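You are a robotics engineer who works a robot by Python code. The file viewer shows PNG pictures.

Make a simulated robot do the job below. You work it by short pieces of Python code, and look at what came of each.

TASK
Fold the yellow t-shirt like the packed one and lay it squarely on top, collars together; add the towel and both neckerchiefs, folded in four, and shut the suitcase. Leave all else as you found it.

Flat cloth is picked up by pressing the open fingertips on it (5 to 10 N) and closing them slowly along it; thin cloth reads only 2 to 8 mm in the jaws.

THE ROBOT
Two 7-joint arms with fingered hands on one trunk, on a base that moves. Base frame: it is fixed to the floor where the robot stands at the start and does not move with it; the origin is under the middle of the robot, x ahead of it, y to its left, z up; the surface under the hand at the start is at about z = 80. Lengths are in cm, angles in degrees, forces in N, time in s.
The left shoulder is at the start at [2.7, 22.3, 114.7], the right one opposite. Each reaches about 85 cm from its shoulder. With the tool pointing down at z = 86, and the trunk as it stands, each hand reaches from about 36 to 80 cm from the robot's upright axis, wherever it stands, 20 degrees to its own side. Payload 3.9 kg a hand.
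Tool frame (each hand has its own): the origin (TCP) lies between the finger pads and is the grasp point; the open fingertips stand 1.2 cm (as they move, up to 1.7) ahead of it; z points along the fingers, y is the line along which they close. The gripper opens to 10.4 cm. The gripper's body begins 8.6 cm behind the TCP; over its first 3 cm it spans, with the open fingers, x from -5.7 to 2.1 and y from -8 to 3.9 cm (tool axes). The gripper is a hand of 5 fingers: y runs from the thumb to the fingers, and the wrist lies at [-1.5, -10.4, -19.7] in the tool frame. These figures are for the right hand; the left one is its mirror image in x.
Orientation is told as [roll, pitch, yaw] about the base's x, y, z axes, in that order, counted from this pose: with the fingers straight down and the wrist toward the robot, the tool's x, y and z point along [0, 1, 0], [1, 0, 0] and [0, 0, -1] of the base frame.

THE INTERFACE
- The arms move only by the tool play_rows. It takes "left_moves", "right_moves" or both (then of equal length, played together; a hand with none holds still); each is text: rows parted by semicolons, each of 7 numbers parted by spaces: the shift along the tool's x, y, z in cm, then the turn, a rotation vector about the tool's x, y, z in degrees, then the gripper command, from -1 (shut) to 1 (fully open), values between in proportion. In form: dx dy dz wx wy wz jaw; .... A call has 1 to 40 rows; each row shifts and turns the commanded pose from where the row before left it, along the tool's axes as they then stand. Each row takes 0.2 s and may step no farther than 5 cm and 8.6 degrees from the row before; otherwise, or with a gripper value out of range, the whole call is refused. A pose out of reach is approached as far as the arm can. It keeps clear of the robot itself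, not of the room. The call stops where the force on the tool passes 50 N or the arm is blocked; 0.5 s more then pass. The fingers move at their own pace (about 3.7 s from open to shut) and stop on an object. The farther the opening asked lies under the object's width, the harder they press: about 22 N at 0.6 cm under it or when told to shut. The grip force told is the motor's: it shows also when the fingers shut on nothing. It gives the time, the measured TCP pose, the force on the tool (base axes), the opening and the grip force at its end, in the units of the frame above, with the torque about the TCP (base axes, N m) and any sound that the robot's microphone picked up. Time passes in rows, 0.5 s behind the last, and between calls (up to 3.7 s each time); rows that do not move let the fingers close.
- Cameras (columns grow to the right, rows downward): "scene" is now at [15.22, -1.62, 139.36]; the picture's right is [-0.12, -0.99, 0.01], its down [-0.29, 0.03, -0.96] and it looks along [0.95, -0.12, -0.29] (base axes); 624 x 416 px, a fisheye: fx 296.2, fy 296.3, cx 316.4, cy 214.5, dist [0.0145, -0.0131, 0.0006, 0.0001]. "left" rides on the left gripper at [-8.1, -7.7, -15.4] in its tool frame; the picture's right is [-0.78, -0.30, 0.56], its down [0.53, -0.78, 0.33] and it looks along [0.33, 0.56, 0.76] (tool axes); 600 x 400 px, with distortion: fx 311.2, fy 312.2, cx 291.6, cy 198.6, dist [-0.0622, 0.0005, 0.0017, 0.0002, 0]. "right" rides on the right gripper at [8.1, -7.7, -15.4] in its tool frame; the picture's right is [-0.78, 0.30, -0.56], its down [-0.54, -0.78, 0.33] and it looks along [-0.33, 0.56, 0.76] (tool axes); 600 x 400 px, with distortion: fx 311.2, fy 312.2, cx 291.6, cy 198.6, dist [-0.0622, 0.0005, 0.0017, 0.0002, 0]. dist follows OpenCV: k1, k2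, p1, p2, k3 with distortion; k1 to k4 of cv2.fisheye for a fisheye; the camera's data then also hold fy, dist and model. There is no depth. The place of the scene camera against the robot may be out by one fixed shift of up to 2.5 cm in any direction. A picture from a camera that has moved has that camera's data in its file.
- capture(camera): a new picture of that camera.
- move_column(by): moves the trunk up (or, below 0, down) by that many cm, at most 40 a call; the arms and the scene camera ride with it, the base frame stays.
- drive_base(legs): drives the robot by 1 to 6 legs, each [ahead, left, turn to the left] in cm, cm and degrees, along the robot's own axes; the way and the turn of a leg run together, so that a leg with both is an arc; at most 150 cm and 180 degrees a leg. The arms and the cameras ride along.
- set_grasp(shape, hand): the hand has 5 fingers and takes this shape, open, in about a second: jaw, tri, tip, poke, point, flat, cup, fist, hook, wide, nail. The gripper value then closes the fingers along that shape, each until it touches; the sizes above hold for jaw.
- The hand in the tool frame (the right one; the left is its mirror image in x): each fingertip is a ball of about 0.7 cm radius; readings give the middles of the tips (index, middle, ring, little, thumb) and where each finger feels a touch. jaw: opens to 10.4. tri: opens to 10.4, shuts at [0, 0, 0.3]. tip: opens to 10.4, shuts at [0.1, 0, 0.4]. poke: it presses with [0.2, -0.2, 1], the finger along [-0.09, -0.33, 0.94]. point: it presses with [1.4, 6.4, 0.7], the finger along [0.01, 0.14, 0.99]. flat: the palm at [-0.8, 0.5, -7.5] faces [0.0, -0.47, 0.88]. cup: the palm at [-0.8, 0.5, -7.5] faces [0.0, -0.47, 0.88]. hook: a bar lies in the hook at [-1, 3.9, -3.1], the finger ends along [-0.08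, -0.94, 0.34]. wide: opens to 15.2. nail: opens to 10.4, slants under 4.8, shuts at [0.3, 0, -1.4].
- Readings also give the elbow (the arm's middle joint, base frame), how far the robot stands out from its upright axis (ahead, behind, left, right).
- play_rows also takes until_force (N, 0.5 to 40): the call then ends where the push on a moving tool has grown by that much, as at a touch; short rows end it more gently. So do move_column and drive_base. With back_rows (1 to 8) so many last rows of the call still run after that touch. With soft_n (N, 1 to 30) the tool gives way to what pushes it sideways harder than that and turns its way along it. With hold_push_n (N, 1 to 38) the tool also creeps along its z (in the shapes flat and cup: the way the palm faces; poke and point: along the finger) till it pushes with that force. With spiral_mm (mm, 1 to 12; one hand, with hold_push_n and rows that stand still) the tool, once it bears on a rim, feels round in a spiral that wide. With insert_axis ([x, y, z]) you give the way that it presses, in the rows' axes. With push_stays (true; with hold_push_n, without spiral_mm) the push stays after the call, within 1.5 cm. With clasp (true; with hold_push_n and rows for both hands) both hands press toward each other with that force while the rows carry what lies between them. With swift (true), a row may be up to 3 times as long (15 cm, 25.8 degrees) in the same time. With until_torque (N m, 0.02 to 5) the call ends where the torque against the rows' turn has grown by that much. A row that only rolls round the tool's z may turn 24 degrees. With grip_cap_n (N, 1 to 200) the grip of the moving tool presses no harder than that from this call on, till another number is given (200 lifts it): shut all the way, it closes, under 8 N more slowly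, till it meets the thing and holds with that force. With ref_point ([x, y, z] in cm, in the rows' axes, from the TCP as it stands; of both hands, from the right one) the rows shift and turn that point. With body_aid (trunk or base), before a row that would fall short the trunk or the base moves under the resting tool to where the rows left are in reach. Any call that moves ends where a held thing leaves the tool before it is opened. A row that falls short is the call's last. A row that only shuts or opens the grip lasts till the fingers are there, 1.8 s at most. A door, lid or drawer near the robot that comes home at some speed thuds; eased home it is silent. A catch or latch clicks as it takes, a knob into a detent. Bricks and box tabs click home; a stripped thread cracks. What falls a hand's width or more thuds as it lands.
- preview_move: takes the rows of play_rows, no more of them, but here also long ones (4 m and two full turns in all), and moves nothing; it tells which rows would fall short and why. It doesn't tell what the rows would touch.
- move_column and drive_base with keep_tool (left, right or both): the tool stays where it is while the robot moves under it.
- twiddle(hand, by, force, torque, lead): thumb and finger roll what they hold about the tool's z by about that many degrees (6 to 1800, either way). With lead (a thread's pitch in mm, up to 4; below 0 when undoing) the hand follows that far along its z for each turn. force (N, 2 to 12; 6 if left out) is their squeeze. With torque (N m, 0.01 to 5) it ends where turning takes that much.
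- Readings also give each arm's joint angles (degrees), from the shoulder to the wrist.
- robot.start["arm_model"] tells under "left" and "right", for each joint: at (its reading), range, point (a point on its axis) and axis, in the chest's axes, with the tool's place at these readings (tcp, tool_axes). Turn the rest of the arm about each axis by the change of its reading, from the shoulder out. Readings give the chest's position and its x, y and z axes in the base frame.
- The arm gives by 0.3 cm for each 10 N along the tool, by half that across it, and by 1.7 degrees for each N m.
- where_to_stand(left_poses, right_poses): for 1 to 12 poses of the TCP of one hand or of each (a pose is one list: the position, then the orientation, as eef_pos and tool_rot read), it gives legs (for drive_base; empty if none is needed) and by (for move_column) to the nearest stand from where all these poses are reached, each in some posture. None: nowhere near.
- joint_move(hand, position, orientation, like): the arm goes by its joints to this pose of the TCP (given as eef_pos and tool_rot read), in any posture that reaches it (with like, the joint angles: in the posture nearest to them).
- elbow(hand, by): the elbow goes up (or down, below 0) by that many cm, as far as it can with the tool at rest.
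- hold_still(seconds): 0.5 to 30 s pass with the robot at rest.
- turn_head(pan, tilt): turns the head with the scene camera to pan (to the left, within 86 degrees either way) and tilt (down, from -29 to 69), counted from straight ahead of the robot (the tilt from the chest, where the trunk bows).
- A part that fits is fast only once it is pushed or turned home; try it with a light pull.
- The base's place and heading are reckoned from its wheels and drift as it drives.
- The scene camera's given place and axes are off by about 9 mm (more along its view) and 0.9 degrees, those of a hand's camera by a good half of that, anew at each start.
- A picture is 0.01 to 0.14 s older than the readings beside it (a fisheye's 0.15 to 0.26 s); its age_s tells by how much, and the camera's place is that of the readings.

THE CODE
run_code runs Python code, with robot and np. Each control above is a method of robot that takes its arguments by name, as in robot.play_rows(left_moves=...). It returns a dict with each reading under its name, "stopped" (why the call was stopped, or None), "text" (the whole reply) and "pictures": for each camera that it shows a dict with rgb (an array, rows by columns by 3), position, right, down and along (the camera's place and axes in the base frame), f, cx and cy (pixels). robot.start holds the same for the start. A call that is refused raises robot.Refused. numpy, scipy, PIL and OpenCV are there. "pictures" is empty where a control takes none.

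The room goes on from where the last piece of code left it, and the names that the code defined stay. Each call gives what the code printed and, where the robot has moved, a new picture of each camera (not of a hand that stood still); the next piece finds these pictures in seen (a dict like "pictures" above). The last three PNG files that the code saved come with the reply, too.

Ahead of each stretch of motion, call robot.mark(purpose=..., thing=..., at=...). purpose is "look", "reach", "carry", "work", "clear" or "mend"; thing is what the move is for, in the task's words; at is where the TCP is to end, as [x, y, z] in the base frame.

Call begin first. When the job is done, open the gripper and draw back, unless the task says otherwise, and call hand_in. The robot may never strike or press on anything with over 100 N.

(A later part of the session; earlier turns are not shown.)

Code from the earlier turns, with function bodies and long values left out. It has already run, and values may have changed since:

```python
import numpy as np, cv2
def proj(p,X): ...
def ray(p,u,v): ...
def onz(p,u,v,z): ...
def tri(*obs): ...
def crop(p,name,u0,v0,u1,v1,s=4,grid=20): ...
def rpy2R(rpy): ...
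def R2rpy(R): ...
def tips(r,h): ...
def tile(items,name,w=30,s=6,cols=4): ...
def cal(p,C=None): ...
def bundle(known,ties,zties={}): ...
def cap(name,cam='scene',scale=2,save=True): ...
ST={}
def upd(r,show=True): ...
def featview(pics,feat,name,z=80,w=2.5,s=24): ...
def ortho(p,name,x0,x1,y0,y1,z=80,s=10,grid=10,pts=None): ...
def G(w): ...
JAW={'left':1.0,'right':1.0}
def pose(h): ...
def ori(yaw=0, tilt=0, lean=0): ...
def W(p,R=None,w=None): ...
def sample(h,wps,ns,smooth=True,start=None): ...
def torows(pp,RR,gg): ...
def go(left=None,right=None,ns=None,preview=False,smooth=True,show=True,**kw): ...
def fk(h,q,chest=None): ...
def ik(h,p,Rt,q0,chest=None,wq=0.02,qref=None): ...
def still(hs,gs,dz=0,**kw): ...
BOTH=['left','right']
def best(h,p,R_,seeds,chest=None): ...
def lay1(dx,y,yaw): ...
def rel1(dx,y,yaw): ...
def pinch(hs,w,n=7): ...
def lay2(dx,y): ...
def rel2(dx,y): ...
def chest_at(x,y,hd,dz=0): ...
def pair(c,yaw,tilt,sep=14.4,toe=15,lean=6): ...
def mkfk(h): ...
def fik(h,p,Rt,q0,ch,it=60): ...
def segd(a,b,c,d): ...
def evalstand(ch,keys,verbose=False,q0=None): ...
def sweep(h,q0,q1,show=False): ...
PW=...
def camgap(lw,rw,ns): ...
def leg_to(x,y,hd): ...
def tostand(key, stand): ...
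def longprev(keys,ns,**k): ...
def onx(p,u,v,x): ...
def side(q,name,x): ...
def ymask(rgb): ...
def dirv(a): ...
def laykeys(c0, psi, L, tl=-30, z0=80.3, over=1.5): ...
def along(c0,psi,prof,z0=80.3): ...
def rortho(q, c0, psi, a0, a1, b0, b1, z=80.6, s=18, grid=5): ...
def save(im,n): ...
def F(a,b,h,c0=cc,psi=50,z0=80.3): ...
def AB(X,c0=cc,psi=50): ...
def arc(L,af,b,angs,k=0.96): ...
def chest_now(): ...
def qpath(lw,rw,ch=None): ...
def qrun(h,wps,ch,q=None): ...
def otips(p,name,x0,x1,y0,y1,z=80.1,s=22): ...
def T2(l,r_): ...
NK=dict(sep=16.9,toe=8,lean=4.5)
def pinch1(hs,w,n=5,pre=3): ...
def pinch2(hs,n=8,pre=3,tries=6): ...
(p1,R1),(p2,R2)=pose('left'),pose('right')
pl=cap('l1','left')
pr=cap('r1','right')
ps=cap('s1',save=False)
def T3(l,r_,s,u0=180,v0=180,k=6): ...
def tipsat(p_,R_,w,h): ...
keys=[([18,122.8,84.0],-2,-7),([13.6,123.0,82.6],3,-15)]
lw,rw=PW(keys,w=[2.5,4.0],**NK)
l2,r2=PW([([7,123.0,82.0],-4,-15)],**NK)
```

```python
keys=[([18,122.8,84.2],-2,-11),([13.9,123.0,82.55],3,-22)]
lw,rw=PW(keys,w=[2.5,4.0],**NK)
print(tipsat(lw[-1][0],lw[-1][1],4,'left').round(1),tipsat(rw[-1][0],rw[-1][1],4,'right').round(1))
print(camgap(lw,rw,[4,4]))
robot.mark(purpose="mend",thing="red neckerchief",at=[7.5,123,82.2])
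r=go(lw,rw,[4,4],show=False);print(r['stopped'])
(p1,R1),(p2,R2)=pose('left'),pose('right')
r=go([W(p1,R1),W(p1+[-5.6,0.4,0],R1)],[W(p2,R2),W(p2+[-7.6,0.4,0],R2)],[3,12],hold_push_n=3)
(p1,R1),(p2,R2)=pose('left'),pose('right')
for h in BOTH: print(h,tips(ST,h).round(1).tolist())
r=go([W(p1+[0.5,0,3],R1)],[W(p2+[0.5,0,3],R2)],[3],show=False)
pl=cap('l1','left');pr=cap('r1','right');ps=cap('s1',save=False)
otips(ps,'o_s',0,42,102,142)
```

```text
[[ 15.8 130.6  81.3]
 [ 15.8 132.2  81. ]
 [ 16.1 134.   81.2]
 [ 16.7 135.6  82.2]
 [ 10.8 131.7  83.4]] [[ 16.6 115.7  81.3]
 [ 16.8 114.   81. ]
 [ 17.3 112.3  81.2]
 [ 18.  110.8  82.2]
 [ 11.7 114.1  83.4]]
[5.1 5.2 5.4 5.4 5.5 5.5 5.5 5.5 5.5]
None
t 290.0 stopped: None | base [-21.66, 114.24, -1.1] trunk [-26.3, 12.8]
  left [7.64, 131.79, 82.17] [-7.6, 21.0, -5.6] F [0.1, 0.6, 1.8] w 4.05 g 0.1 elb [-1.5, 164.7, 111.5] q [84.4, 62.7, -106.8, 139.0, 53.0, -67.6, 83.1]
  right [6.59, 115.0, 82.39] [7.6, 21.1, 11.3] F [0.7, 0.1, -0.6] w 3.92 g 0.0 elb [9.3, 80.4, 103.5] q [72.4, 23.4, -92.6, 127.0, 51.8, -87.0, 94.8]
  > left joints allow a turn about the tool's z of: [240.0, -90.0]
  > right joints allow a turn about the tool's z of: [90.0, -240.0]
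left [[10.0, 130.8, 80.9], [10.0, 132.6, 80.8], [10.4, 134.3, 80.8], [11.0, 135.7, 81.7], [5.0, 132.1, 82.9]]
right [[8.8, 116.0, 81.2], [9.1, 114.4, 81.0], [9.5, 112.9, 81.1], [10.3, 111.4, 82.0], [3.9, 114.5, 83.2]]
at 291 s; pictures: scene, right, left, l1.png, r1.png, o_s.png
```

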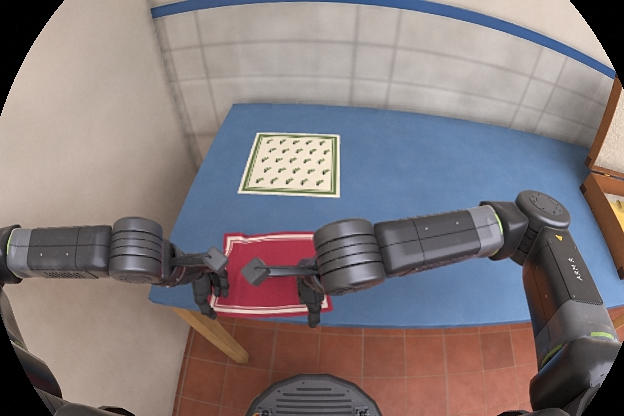

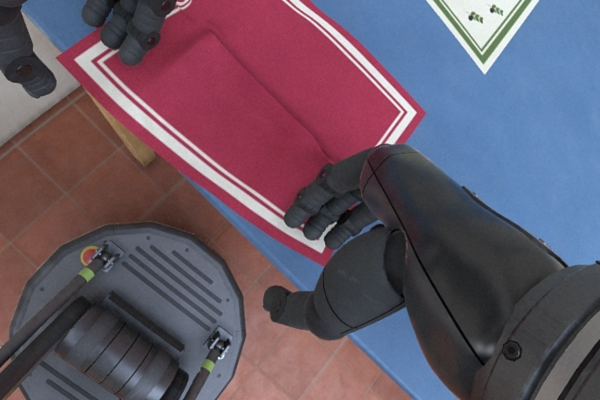

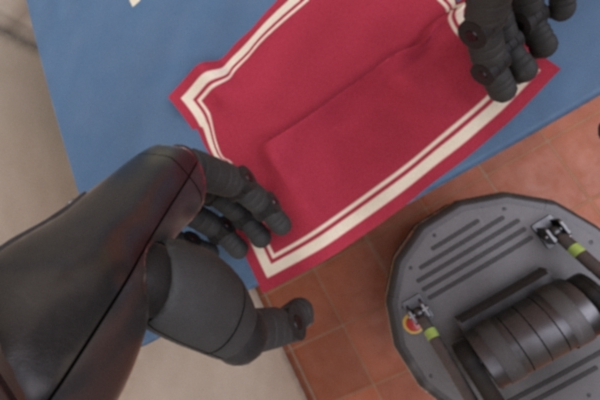

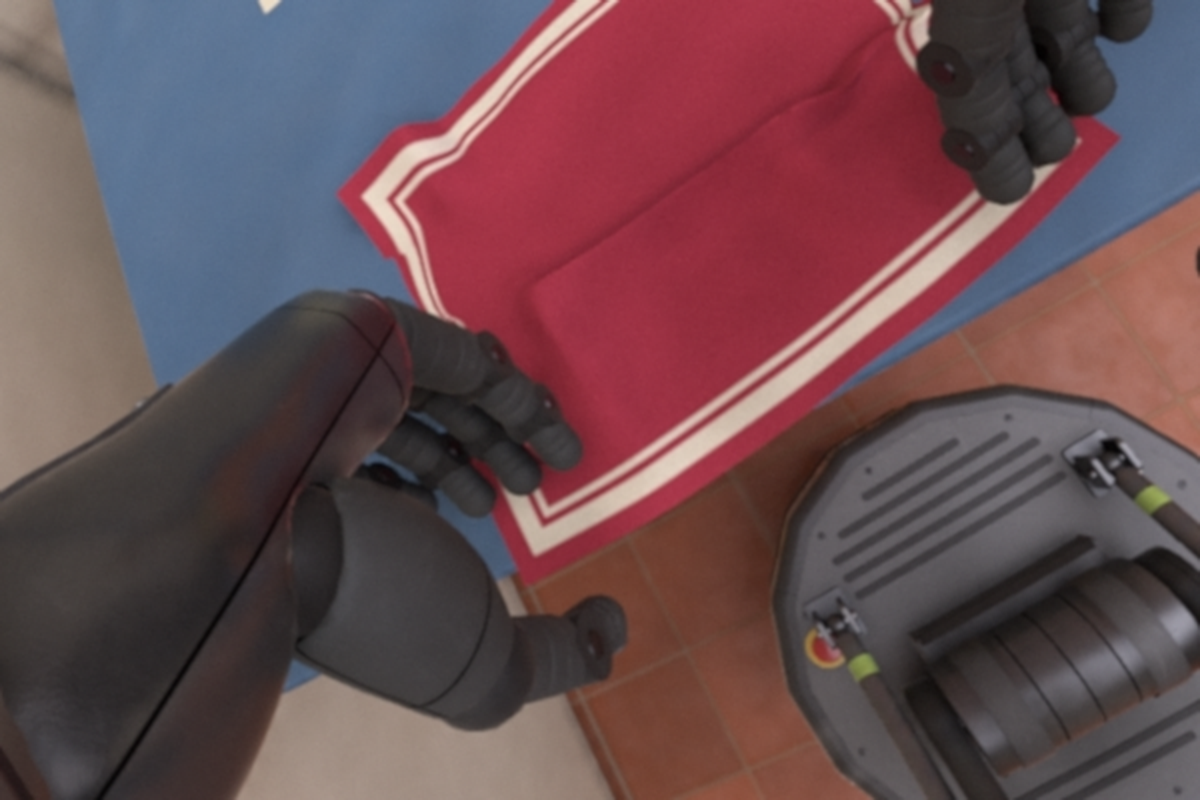

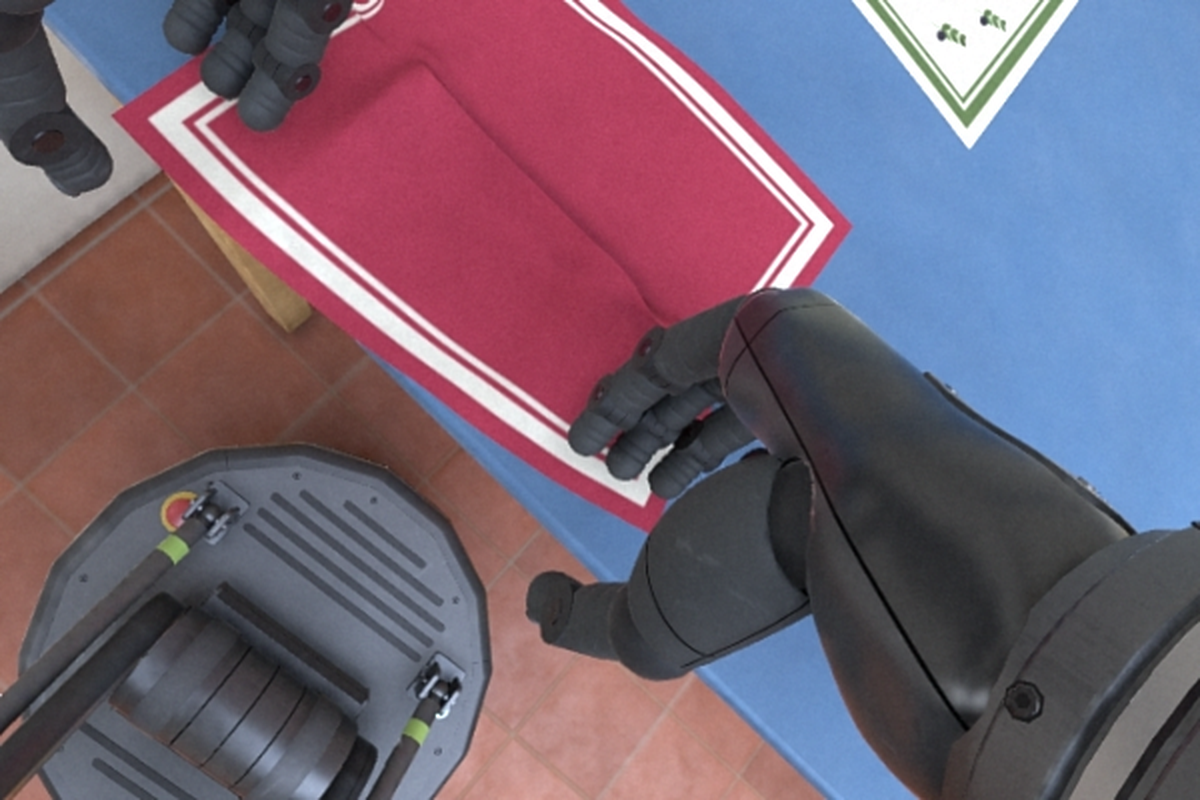

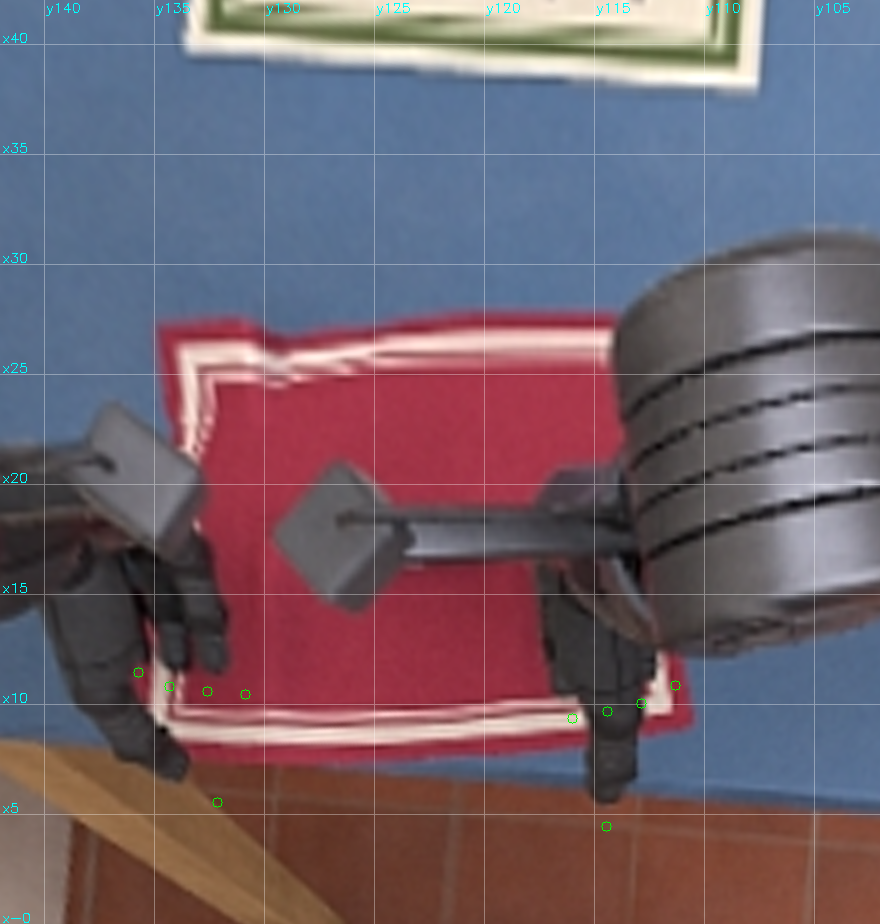

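```python
otips(pl,'o_l',2,34,106,140,s=28);otips(pr,'o_r',2,34,106,140,s=28)
crop(pl,'lc',370,0,490,80,9)
```

```text
at 291 s; pictures: o_l.png, o_r.png, lc.png
```

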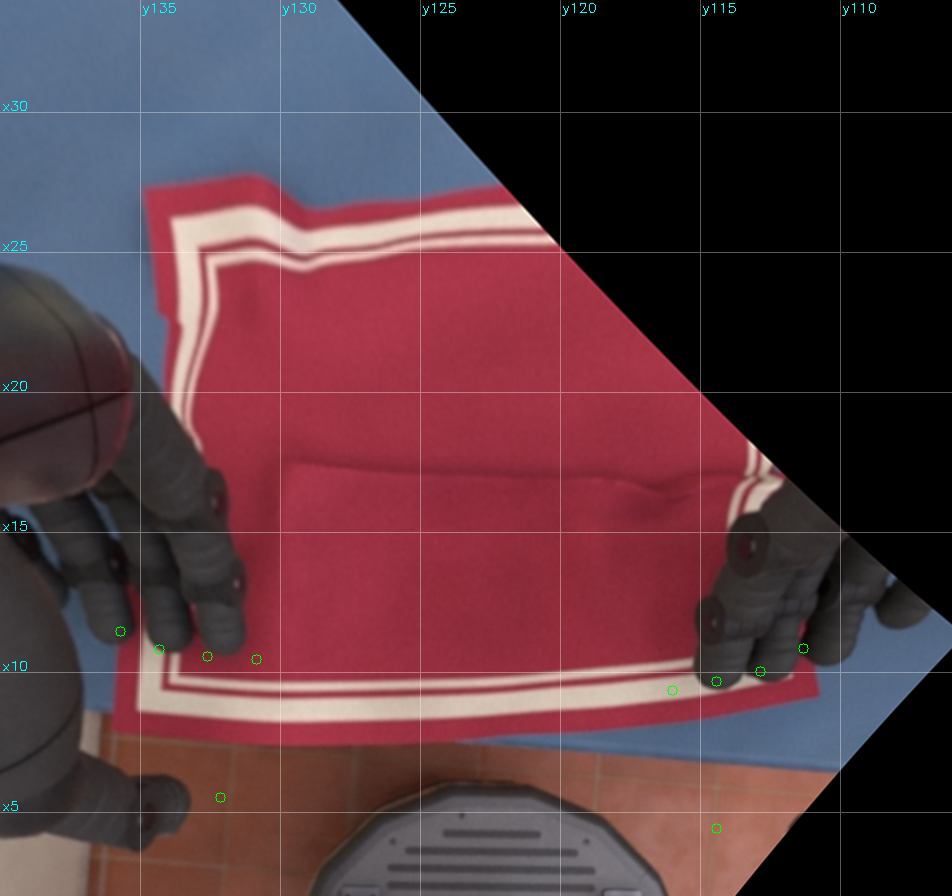

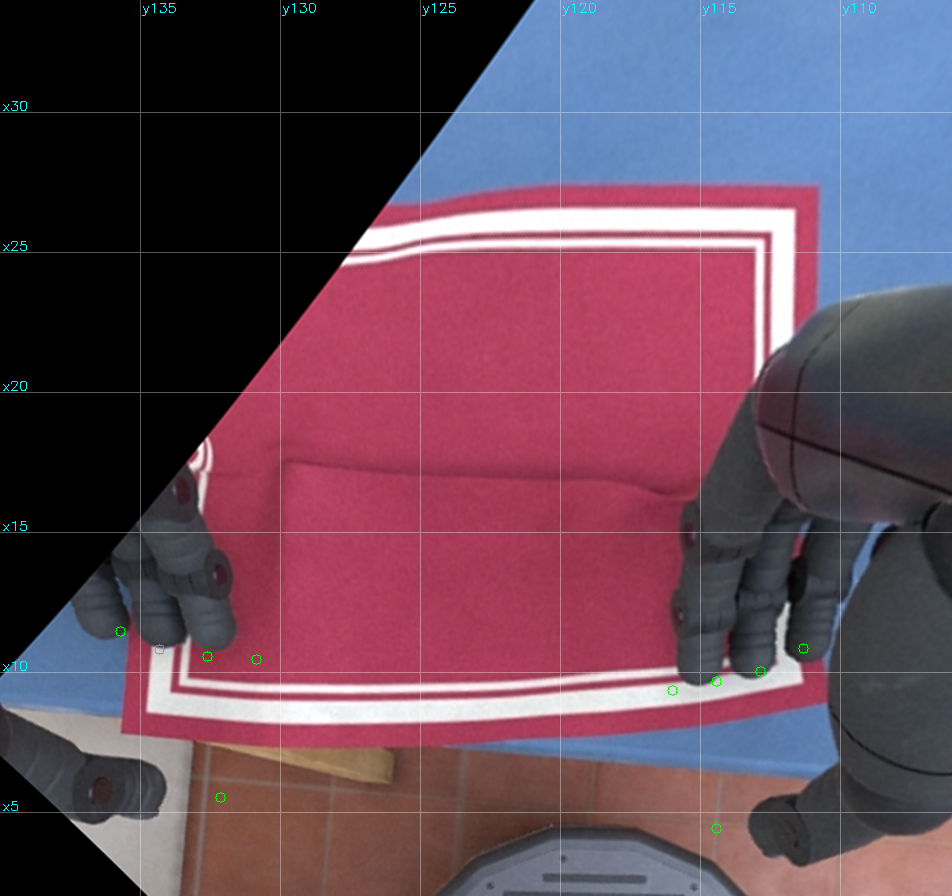

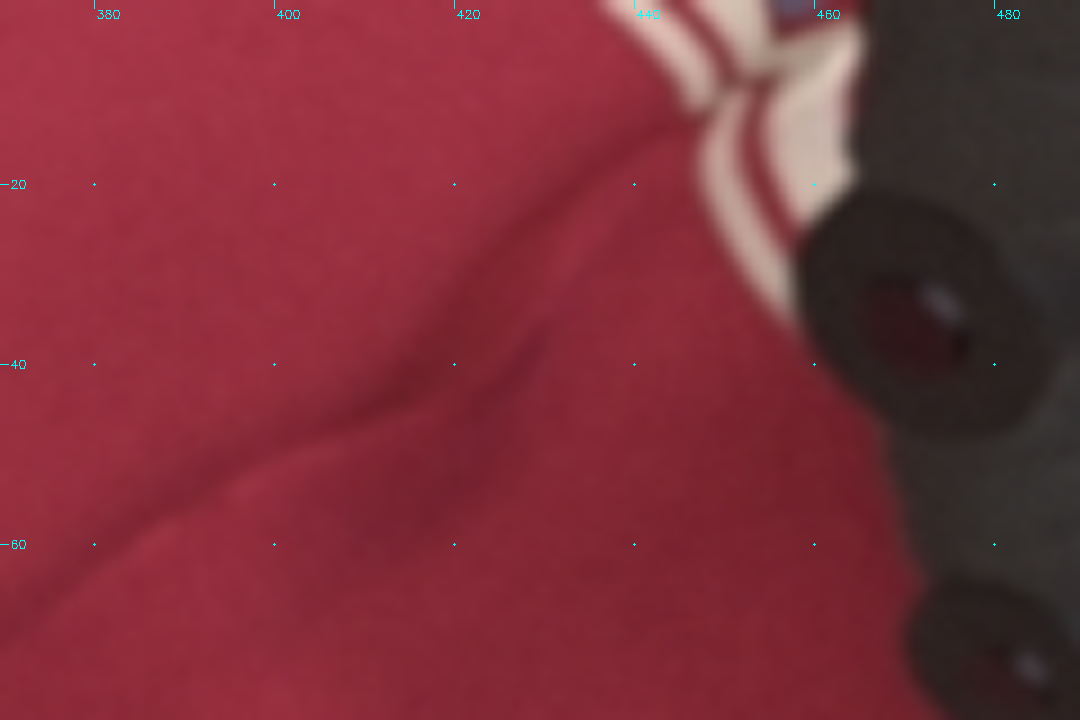

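```python
keys=[([13,122.9,84.6],-0.5,-9),([17.0,122.8,82.0],-1.5,1.5)]
lw,rw=PW(keys,w=[4.2,4.4],**NK)
print(camgap(lw,rw,[4,4]));print(tipsat(lw[-1][0],lw[-1][1],4.4,'left').round(1),tipsat(rw[-1][0],rw[-1][1],4.4,'right').round(1))
robot.mark(purpose="mend",thing="red neckerchief",at=[20,122.8,81.4])
r=go(lw,rw,[4,4],show=False);print(r['stopped'])
(p1,R1),(p2,R2)=pose('left'),pose('right')
r=go([W(p1,R1),W(p1+[3,0.4,0],R1,10.4)],[W(p2,R2),W(p2+[3,-0.4,0],R2,10.4)],[4,14],smooth=False,hold_push_n=5)
for h in BOTH: print(h,tips(ST,h).round(1).tolist())
for h in BOTH: JAW[h]=G(ST[h+'_gripper_width']) if r['stopped'] else 1.0
(p1,R1),(p2,R2)=pose('left'),pose('right')
r=go([W(p1+[0,0,2.5],R1)],[W(p2+[0,0,2.5],R2)],[4],show=False)
pl=cap('l1','left');pr=cap('r1','right');ps=cap('s1',save=False)
otips(ps,'o_s',0,42,102,142)
```

```text
[5.6 5.5 5.5 5.5 5.5 5.5 5.5 5.5 5.5]
[[ 20.  130.1  81.8]
 [ 20.3 131.8  81.6]
 [ 20.6 133.5  81.9]
 [ 20.9 135.1  83. ]
 [ 14.3 131.7  81.7]] [[ 19.6 115.3  81.8]
 [ 19.8 113.6  81.6]
 [ 20.  111.9  81.9]
 [ 20.2 110.3  83. ]
 [ 13.8 114.   81.7]]
None
t 297.4 stopped: None | base [-21.66, 114.24, -1.1] trunk [-26.3, 12.8]
  left [20.19, 131.43, 81.06] [-4.6, -2.1, -9.4] F [-1.2, -0.3, 3.9] w 9.59 g 0.1 elb [0.0, 163.4, 109.6] q [79.7, 58.6, -105.3, 127.4, 27.1, -57.8, 83.4]
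  right [19.74, 114.07, 81.02] [4.6, -2.1, 6.9] F [-1.0, 0.4, 4.3] w 9.33 g 0.1 elb [9.0, 79.5, 103.8] q [73.1, 25.2, -97.2, 117.4, 26.7, -80.1, 93.4]
  > left_touch: [-, -, -, -, [0.08, -5.96, 0.78]]
  > right_touch: [-, -, -, -, [-0.03, -5.98, 0.76]]
  > left joints allow a turn about the tool's z of: [40.0, -100.0]
  > right joints allow a turn about the tool's z of: [90.0, -60.0]
left [[25.9, 129.9, 81.0], [26.5, 131.4, 80.8], [26.4, 133.2, 81.0], [26.4, 134.9, 82.9], [14.3, 132.4, 80.7]]
right [[25.5, 115.4, 81.1], [25.9, 113.8, 80.7], [26.1, 112.0, 81.0], [25.8, 110.4, 82.8], [13.8, 113.4, 80.8]]
at 300 s; pictures: scene, right, left, l1.png, r1.png, o_s.png
```

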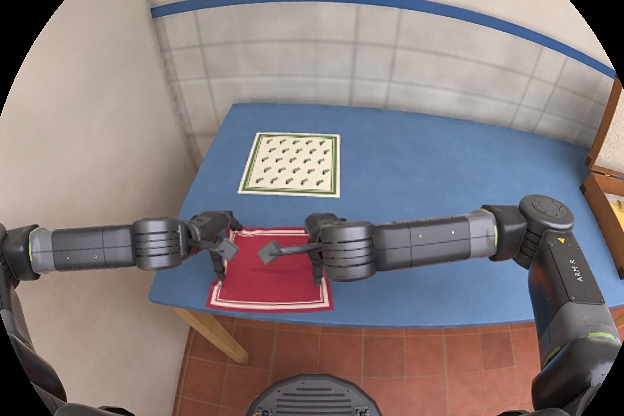

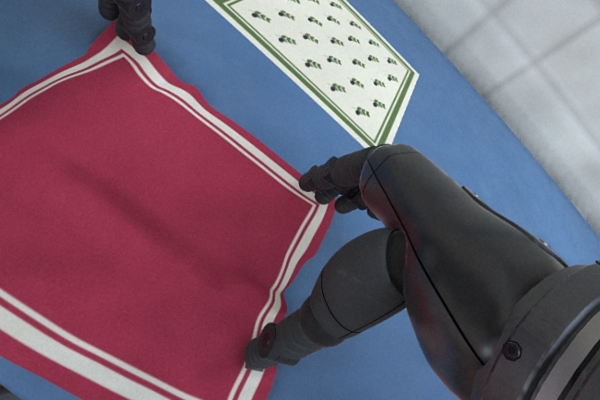

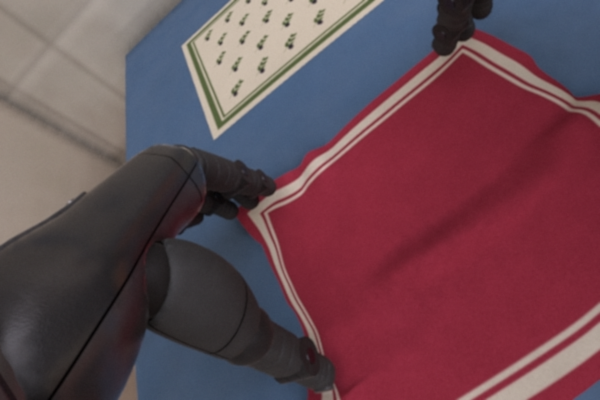

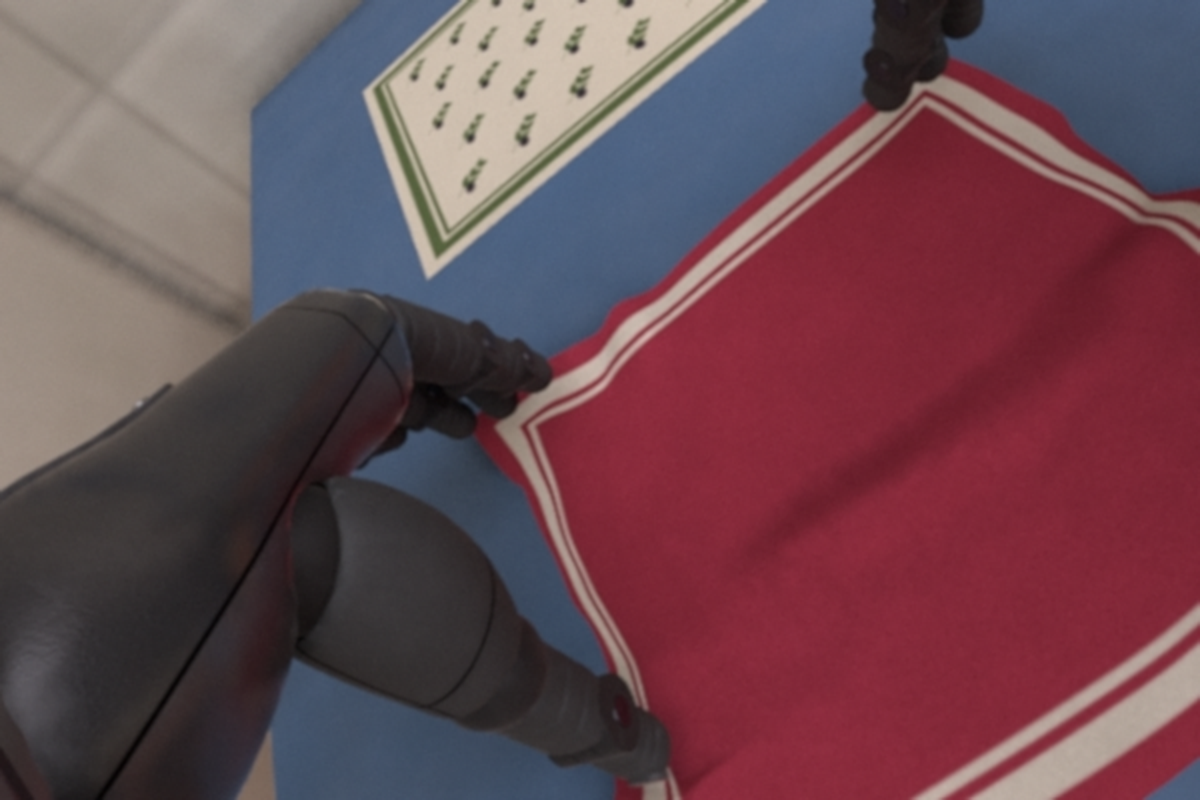

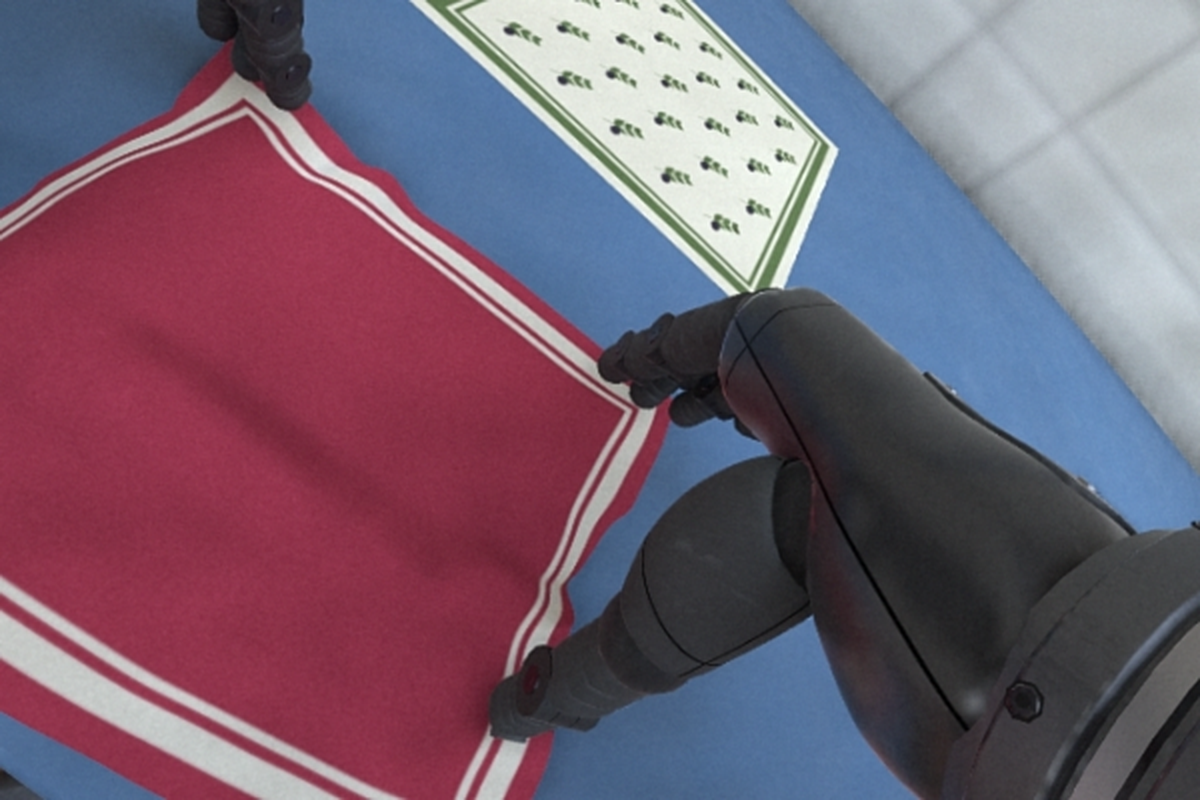

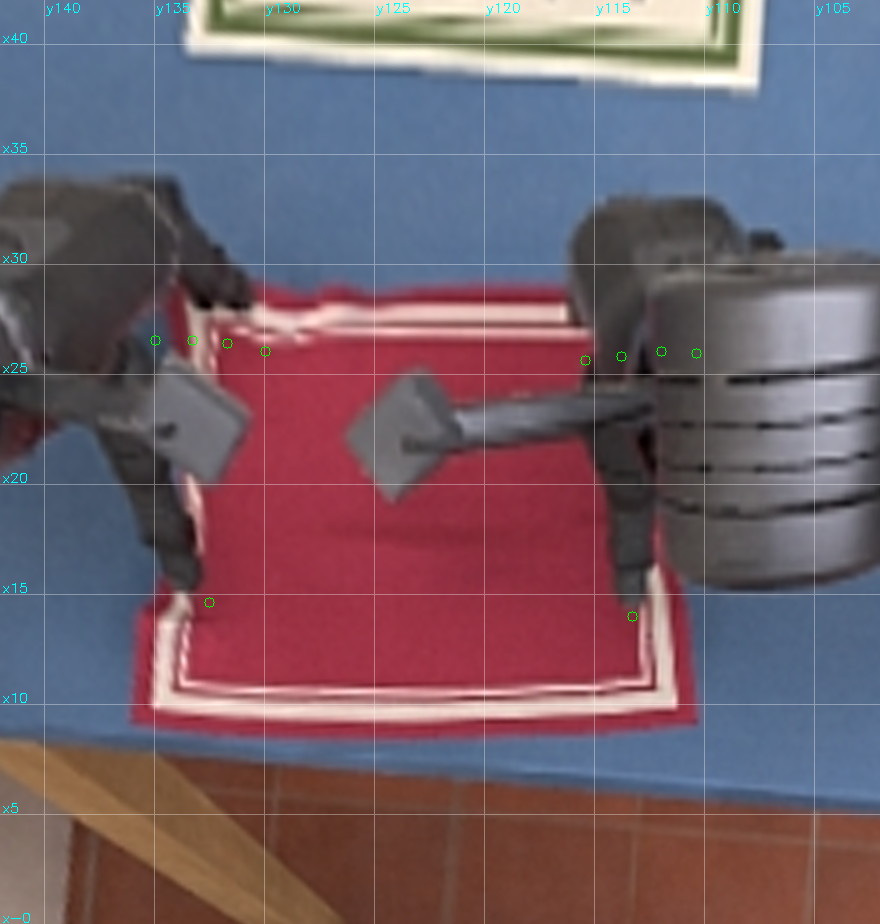

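```python
def qrun(h,wps,ch,q=None,show=True):
    q=np.array(ST[h+'_joint angles']) if q is None else q
    worst=99;we=0
    for p_,R_,w_ in wps:
        q,e,m,Pj=fik(h,p_,R_,q,ch);worst=min(worst,m);we=max(we,e)
        if show: print(h,np.round(p_,1),q.round(0),round(e,2),round(m,0),'elb',Pj[3].round(0))
    return q,worst,we
EK=dict(sep=21.5,toe=0,lean=0)
keys=[([20,123,83],-4,5),([14,123,82],-4,8),([8,123,86],-4,30),([1,123,83],-4,55),([1,123,79.5],-4,80),([5,123,79.5],-4,80),([6,123,88],-4,60),([12,123,96],-4,30),([20,123,93],-4,0),([28,123,84],-4,-25)]
for bx,dz in [(-40,0),(-46,0),(-46,-10),(-52,-10)]:
    ch=chest_at(bx,116,-1,dz);lw,rw=PW(keys,**EK)
    print(bx,dz,[np.round(qrun(h,w_,ch,show=False)[1:],1) for h,w_ in (('left',lw),('right',rw))])
ch=chest_at(-46,116,-1,0)
qrun('left',lw,ch);qrun('right',rw,ch);
```

```text
-40 0 [array([0. , 2.5]), array([0. , 4.4])]
-46 0 [array([15. ,  9.8]), array([ 2.6, 10.9])]
-46 -10 [array([12.3,  8.8]), array([ 0.5, 10.8])]
-52 -10 [array([15. , 15.4]), array([ 0.6, 17.7])]
left [ 20.7 133.7  83. ] [ 82.  33. -95.  72.  50. -46.  54.] 0.0 52.0 elb [-15. 154. 109.]
left [ 14.7 133.7  82. ] [ 77.  42. -92.  91.  35. -52.  67.] 0.0 53.0 elb [-18. 158. 107.]
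left [  8.7 133.7  86. ] [ 63.  53. -86. 116.  -5. -60.  89.] 0.0 28.0 elb [-24. 163. 104.]
left [  1.7 133.7  83. ] [ 36.  53. -83. 116. -60. -69. 111.] 0.0 28.0 elb [-31. 163.  97.]
left [  1.7 133.7  79.5] [ 23.  40. -75.  88. -98. -78. 135.] 0.0 37.0 elb [-33. 157.  90.]
left [  5.7 133.7  79.5] [  24.   36.  -70.   82. -100.  -73.  138.] 0.0 34.0 elb [-32. 156.  89.]
left [  6.7 133.7  88. ] [ 25.  48. -59. 114. -60. -54. 103.] 0.0 30.0 elb [-33. 161.  94.]
left [ 12.7 133.7  96. ] [ 58.  48. -59. 115.  14. -64.  63.] 0.0 29.0 elb [-23. 161. 102.]
left [ 20.7 133.7  93. ] [ 79.  31. -67.  72.  52. -69.  36.] 0.0 46.0 elb [-14. 153. 108.]
left [ 28.7 133.7  84. ] [ 82.   6. -71.  17.  65. -72.   8.] 9.75 15.0 elb [-11. 139. 109.]
right [ 19.3 112.3  83. ] [ 79.  11. -90.  65.  38. -63.  71.] 0.0 34.0 elb [-12.  89. 107.]
right [ 13.3 112.3  82. ] [ 76.  17. -92.  84.  29. -71.  82.] 0.0 40.0 elb [-13.  85. 105.]
right [  7.3 112.3  86. ] [ 69.  22. -94. 107.  -3. -88.  95.] 0.0 27.0 elb [-16.  82. 102.]
right [  0.3 112.3  83. ] [ 32.  22. -81. 107. -60. -83.  90.] 0.0 32.0 elb [-29.  83.  88.]
right [  0.3 112.3  79.5] [  20.   14.  -73.   79. -101.  -81.  116.] 0.0 34.0 elb [-34.  87.  84.]
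right [  4.3 112.3  79.5] [  23.   11.  -69.   73. -102.  -76.  120.] 0.0 34.0 elb [-32.  89.  84.]
right [  5.3 112.3  88. ] [ 22.  15. -58. 105. -68. -64.  81.] 0.0 38.0 elb [-33.  87.  85.]
right [ 11.3 112.3  96. ] [ 47.   9. -48. 106. -14. -86.  50.] 0.0 29.0 elb [-20.  90.  92.]
right [ 19.3 112.3  93. ] [ 74.   6. -56.  65.  29. -83.  48.] 0.0 29.0 elb [-12.  91. 105.]
right [ 27.3 112.3  84. ] [ 83. -14. -55.   5.  43. -68.  23.] 10.9 3.0 elb [-12. 102. 110.]
at 300 s; pictures: none, as the robot has not moved
```

```python
robot.mark(purpose="mend",thing="red neckerchief",at=[14.5,122.8,82])
leg=leg_to(-43,116,-2);print(leg)
r=upd(robot.drive_base(legs=[leg],keep_tool='both'))
pl=cap('l1','left',save=False);pr=cap('r1','right',save=False);ps=cap('s1')
otips(ps,'o_s',0,42,102,142)
for h in BOTH: print(h,tips(ST,h).round(1).tolist())
```

```text
[-21.4, 1.2, -0.9]
t 305.0 stopped: None | base [-42.74, 116.13, -2.0] trunk [-26.3, 12.8]
  left [20.23, 131.39, 83.38] [-4.5, -2.2, -9.5] F [-0.4, 0.1, -0.2] w 10.34 g 0.0 elb [-11.9, 155.8, 111.5] q [87.8, 37.4, -102.8, 81.0, 58.2, -42.1, 55.2]
  right [19.64, 113.87, 83.26] [4.4, -2.2, 6.4] F [0.4, 0.1, -0.2] w 9.68 g 0.1 elb [-10.2, 86.2, 107.2] q [80.1, 15.0, -90.6, 71.1, 47.2, -55.4, 62.0]
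left [[25.9, 129.8, 83.4], [26.3, 131.6, 83.2], [26.4, 133.1, 83.4], [26.5, 134.8, 85.2], [14.5, 132.4, 82.9]]
right [[25.4, 115.2, 83.3], [25.6, 113.5, 83.0], [25.8, 111.7, 83.3], [25.7, 110.1, 85.0], [13.8, 113.1, 82.8]]
at 305 s; pictures: scene, s1.png, o_s.png
```

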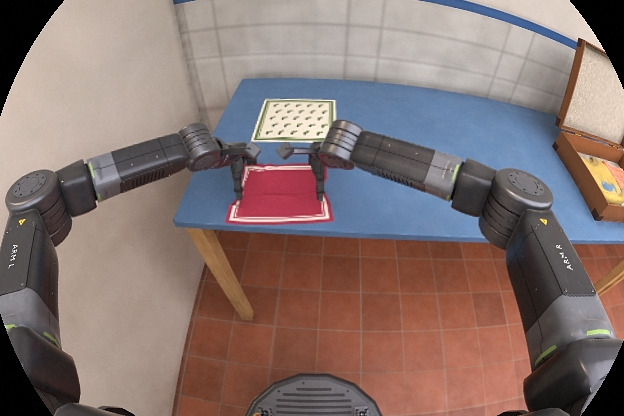

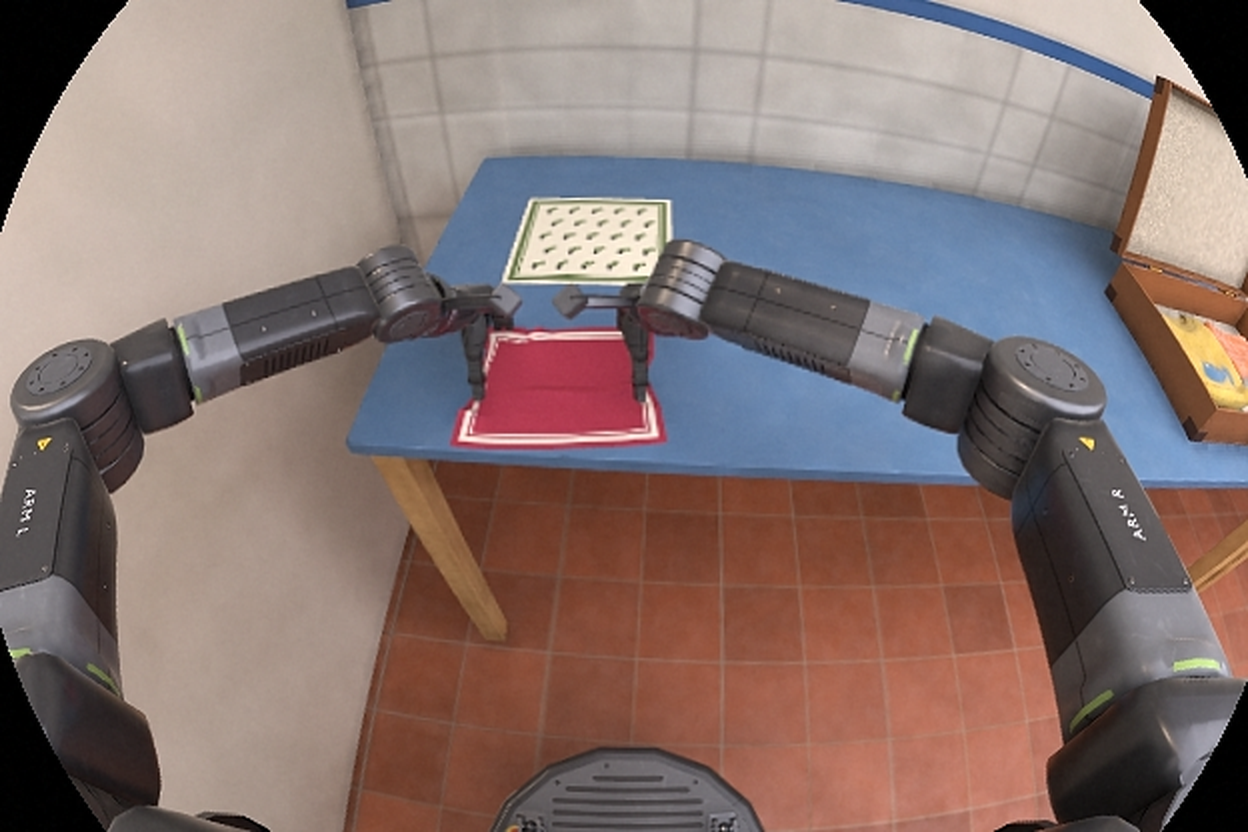

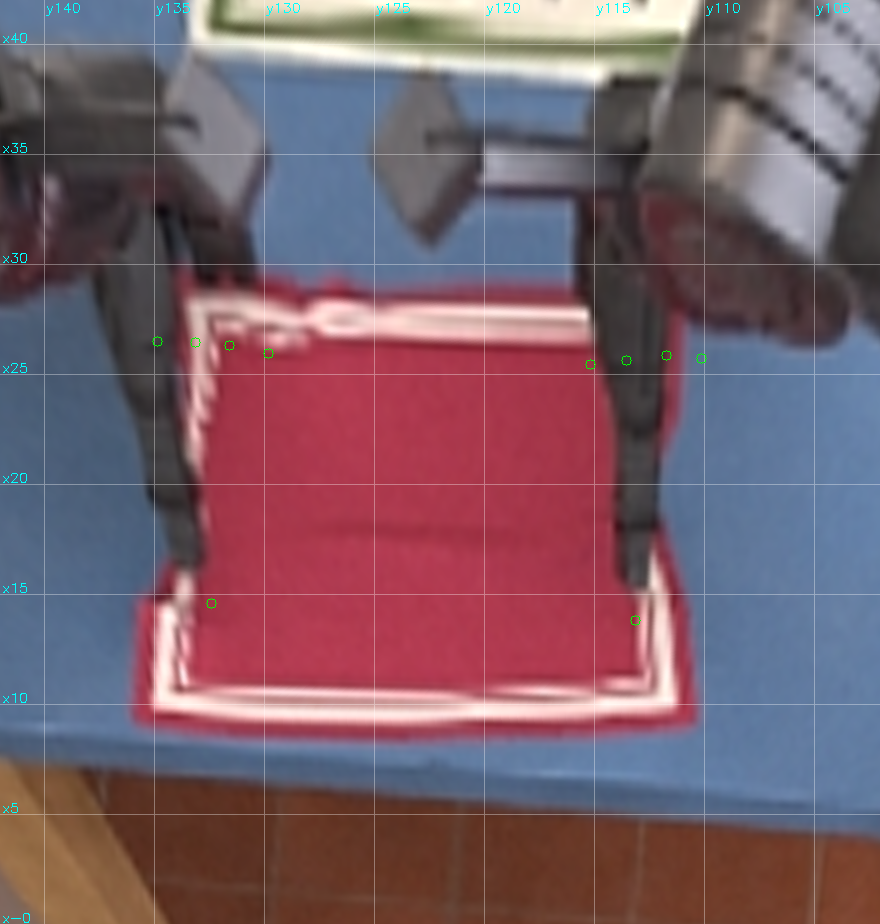

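```python
otips(pl,'o_l',2,34,106,140,s=26);otips(pr,'o_r',2,34,106,140,s=26);otips(ps,'o_s',2,34,106,140,s=26)
```

```text
at 305 s; pictures: o_l.png, o_r.png, o_s.png
```

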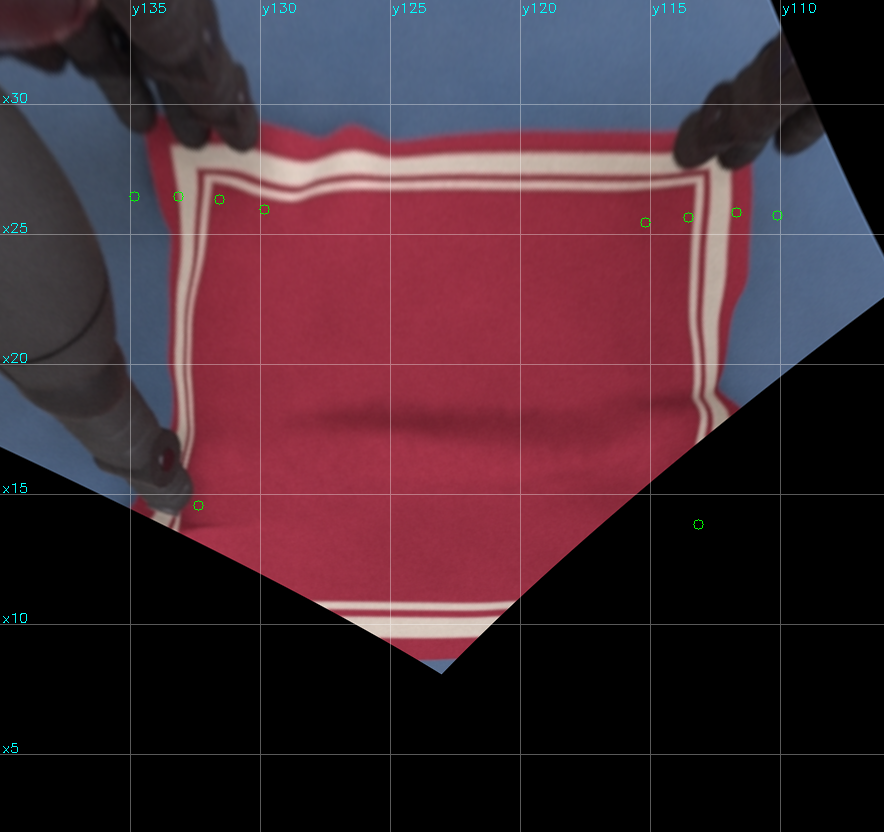

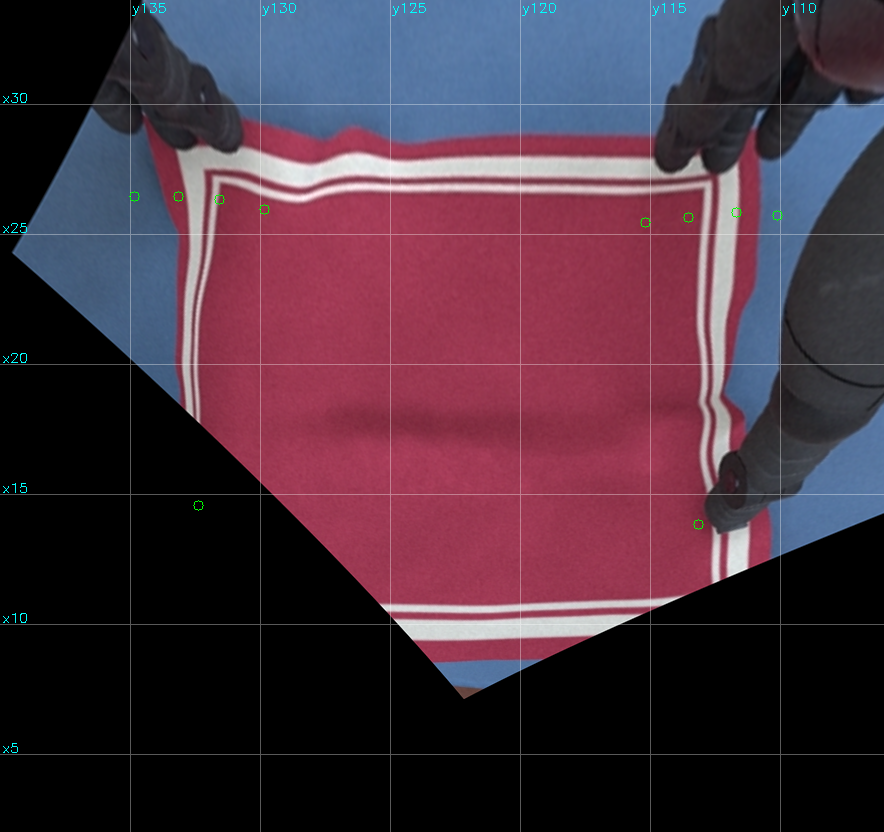

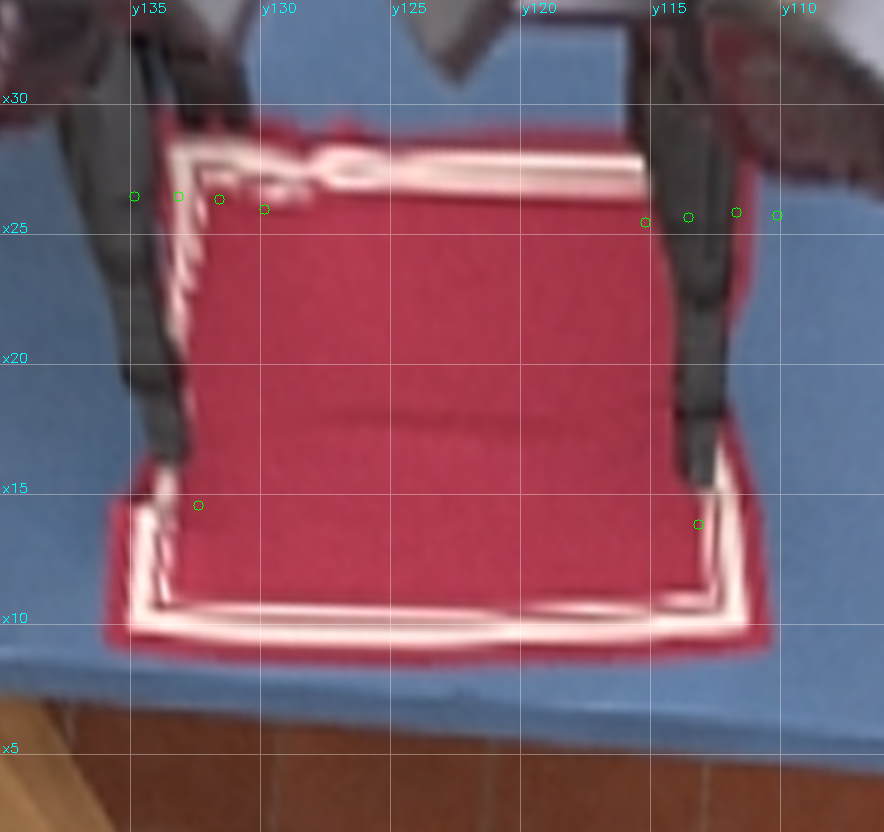

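```python
def thumbpose(h,pt,yaw,tilt,w,**k):
    R_=pair([0,0,0],yaw,tilt,**k)[h][1]
    return W(np.array(pt)-R_@np.array([0,-w/2-0.8,0.22]),R_,w)
lw=[thumbpose('left',[13.8,131.7,81.3],-1.5,13,7.0,**NK)];rw=[thumbpose('right',[14.1,113.7,81.3],-1.5,13,7.0,**NK)]
print(lw[0][0].round(1),rw[0][0].round(1),camgap(lw,rw,[7]))
print(tipsat(lw[0][0],lw[0][1],7,'left').round(1))
JAW['left']=1.0;JAW['right']=1.0
if camgap(lw,rw,[7]).min()>4.9:
    robot.mark(purpose="mend",thing="red neckerchief",at=[12.5,123,82])
    r=go(lw,rw,[7],show=False);print(r['stopped'])
    (p1,R1),(p2,R2)=pose('left'),pose('right')
    r=go([W(p1,R1),W(p1+[-4.9,0.4,0],R1)],[W(p2,R2),W(p2+[-6.3,0.4,0],R2)],[3,10],hold_push_n=2.5)
    for h in BOTH: print(h,tips(ST,h).round(1).tolist())
    (p1,R1),(p2,R2)=pose('left'),pose('right')
    r=go([W(p1+[-0.3,0,3.5],R1)],[W(p2+[-0.3,0,3.5],R2)],[4],show=False)
    pl=cap('l1','left');pr=cap('r1','right');ps=cap('s1',save=False)
    crop(ps,'s1c',200,140,360,260,7)
```

```text
[ 17.9 131.   82.5] [ 18.2 114.2  82.5] [6.2 6.1 6.  5.9 5.7 5.6 5.5 5.4]
[[ 21.9 129.7  83.1]
 [ 22.2 131.4  83. ]
 [ 22.4 133.1  83.4]
 [ 22.5 134.6  84.5]
 [ 13.8 131.7  81.3]]
None
t 310.4 stopped: None | base [-42.73, 116.14, -2.0] trunk [-26.3, 12.8]
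  left [13.19, 131.27, 82.25] [-2.8, -13.5, -9.7] F [1.5, 0.0, 8.2] w 7.04 g 0.1 elb [-16.5, 160.7, 107.8] q [77.2, 48.0, -97.5, 104.6, 22.9, -48.6, 78.9]
  right [12.22, 114.6, 82.2] [2.8, -13.5, 6.5] F [2.6, -0.1, 9.0] w 6.97 g 0.1 elb [-12.6, 82.29, 103.5] q [72.6, 22.2, -91.7, 96.0, 19.8, -65.3, 82.2]
  > left joints allow a turn about the tool's z of: [50.0, -130.0]
  > right joints allow a turn about the tool's z of: [150.0, -50.0]
left [[17.1, 130.0, 82.9], [17.5, 131.6, 82.7], [17.9, 133.2, 83.1], [17.9, 134.9, 84.3], [9.1, 131.9, 81.0]]
right [[16.3, 115.7, 82.8], [16.4, 114.0, 82.7], [16.7, 112.2, 83.0], [16.7, 110.7, 84.3], [8.2, 114.2, 81.0]]
at 312 s; pictures: scene, right, left, l1.png, r1.png, s1c.png
```

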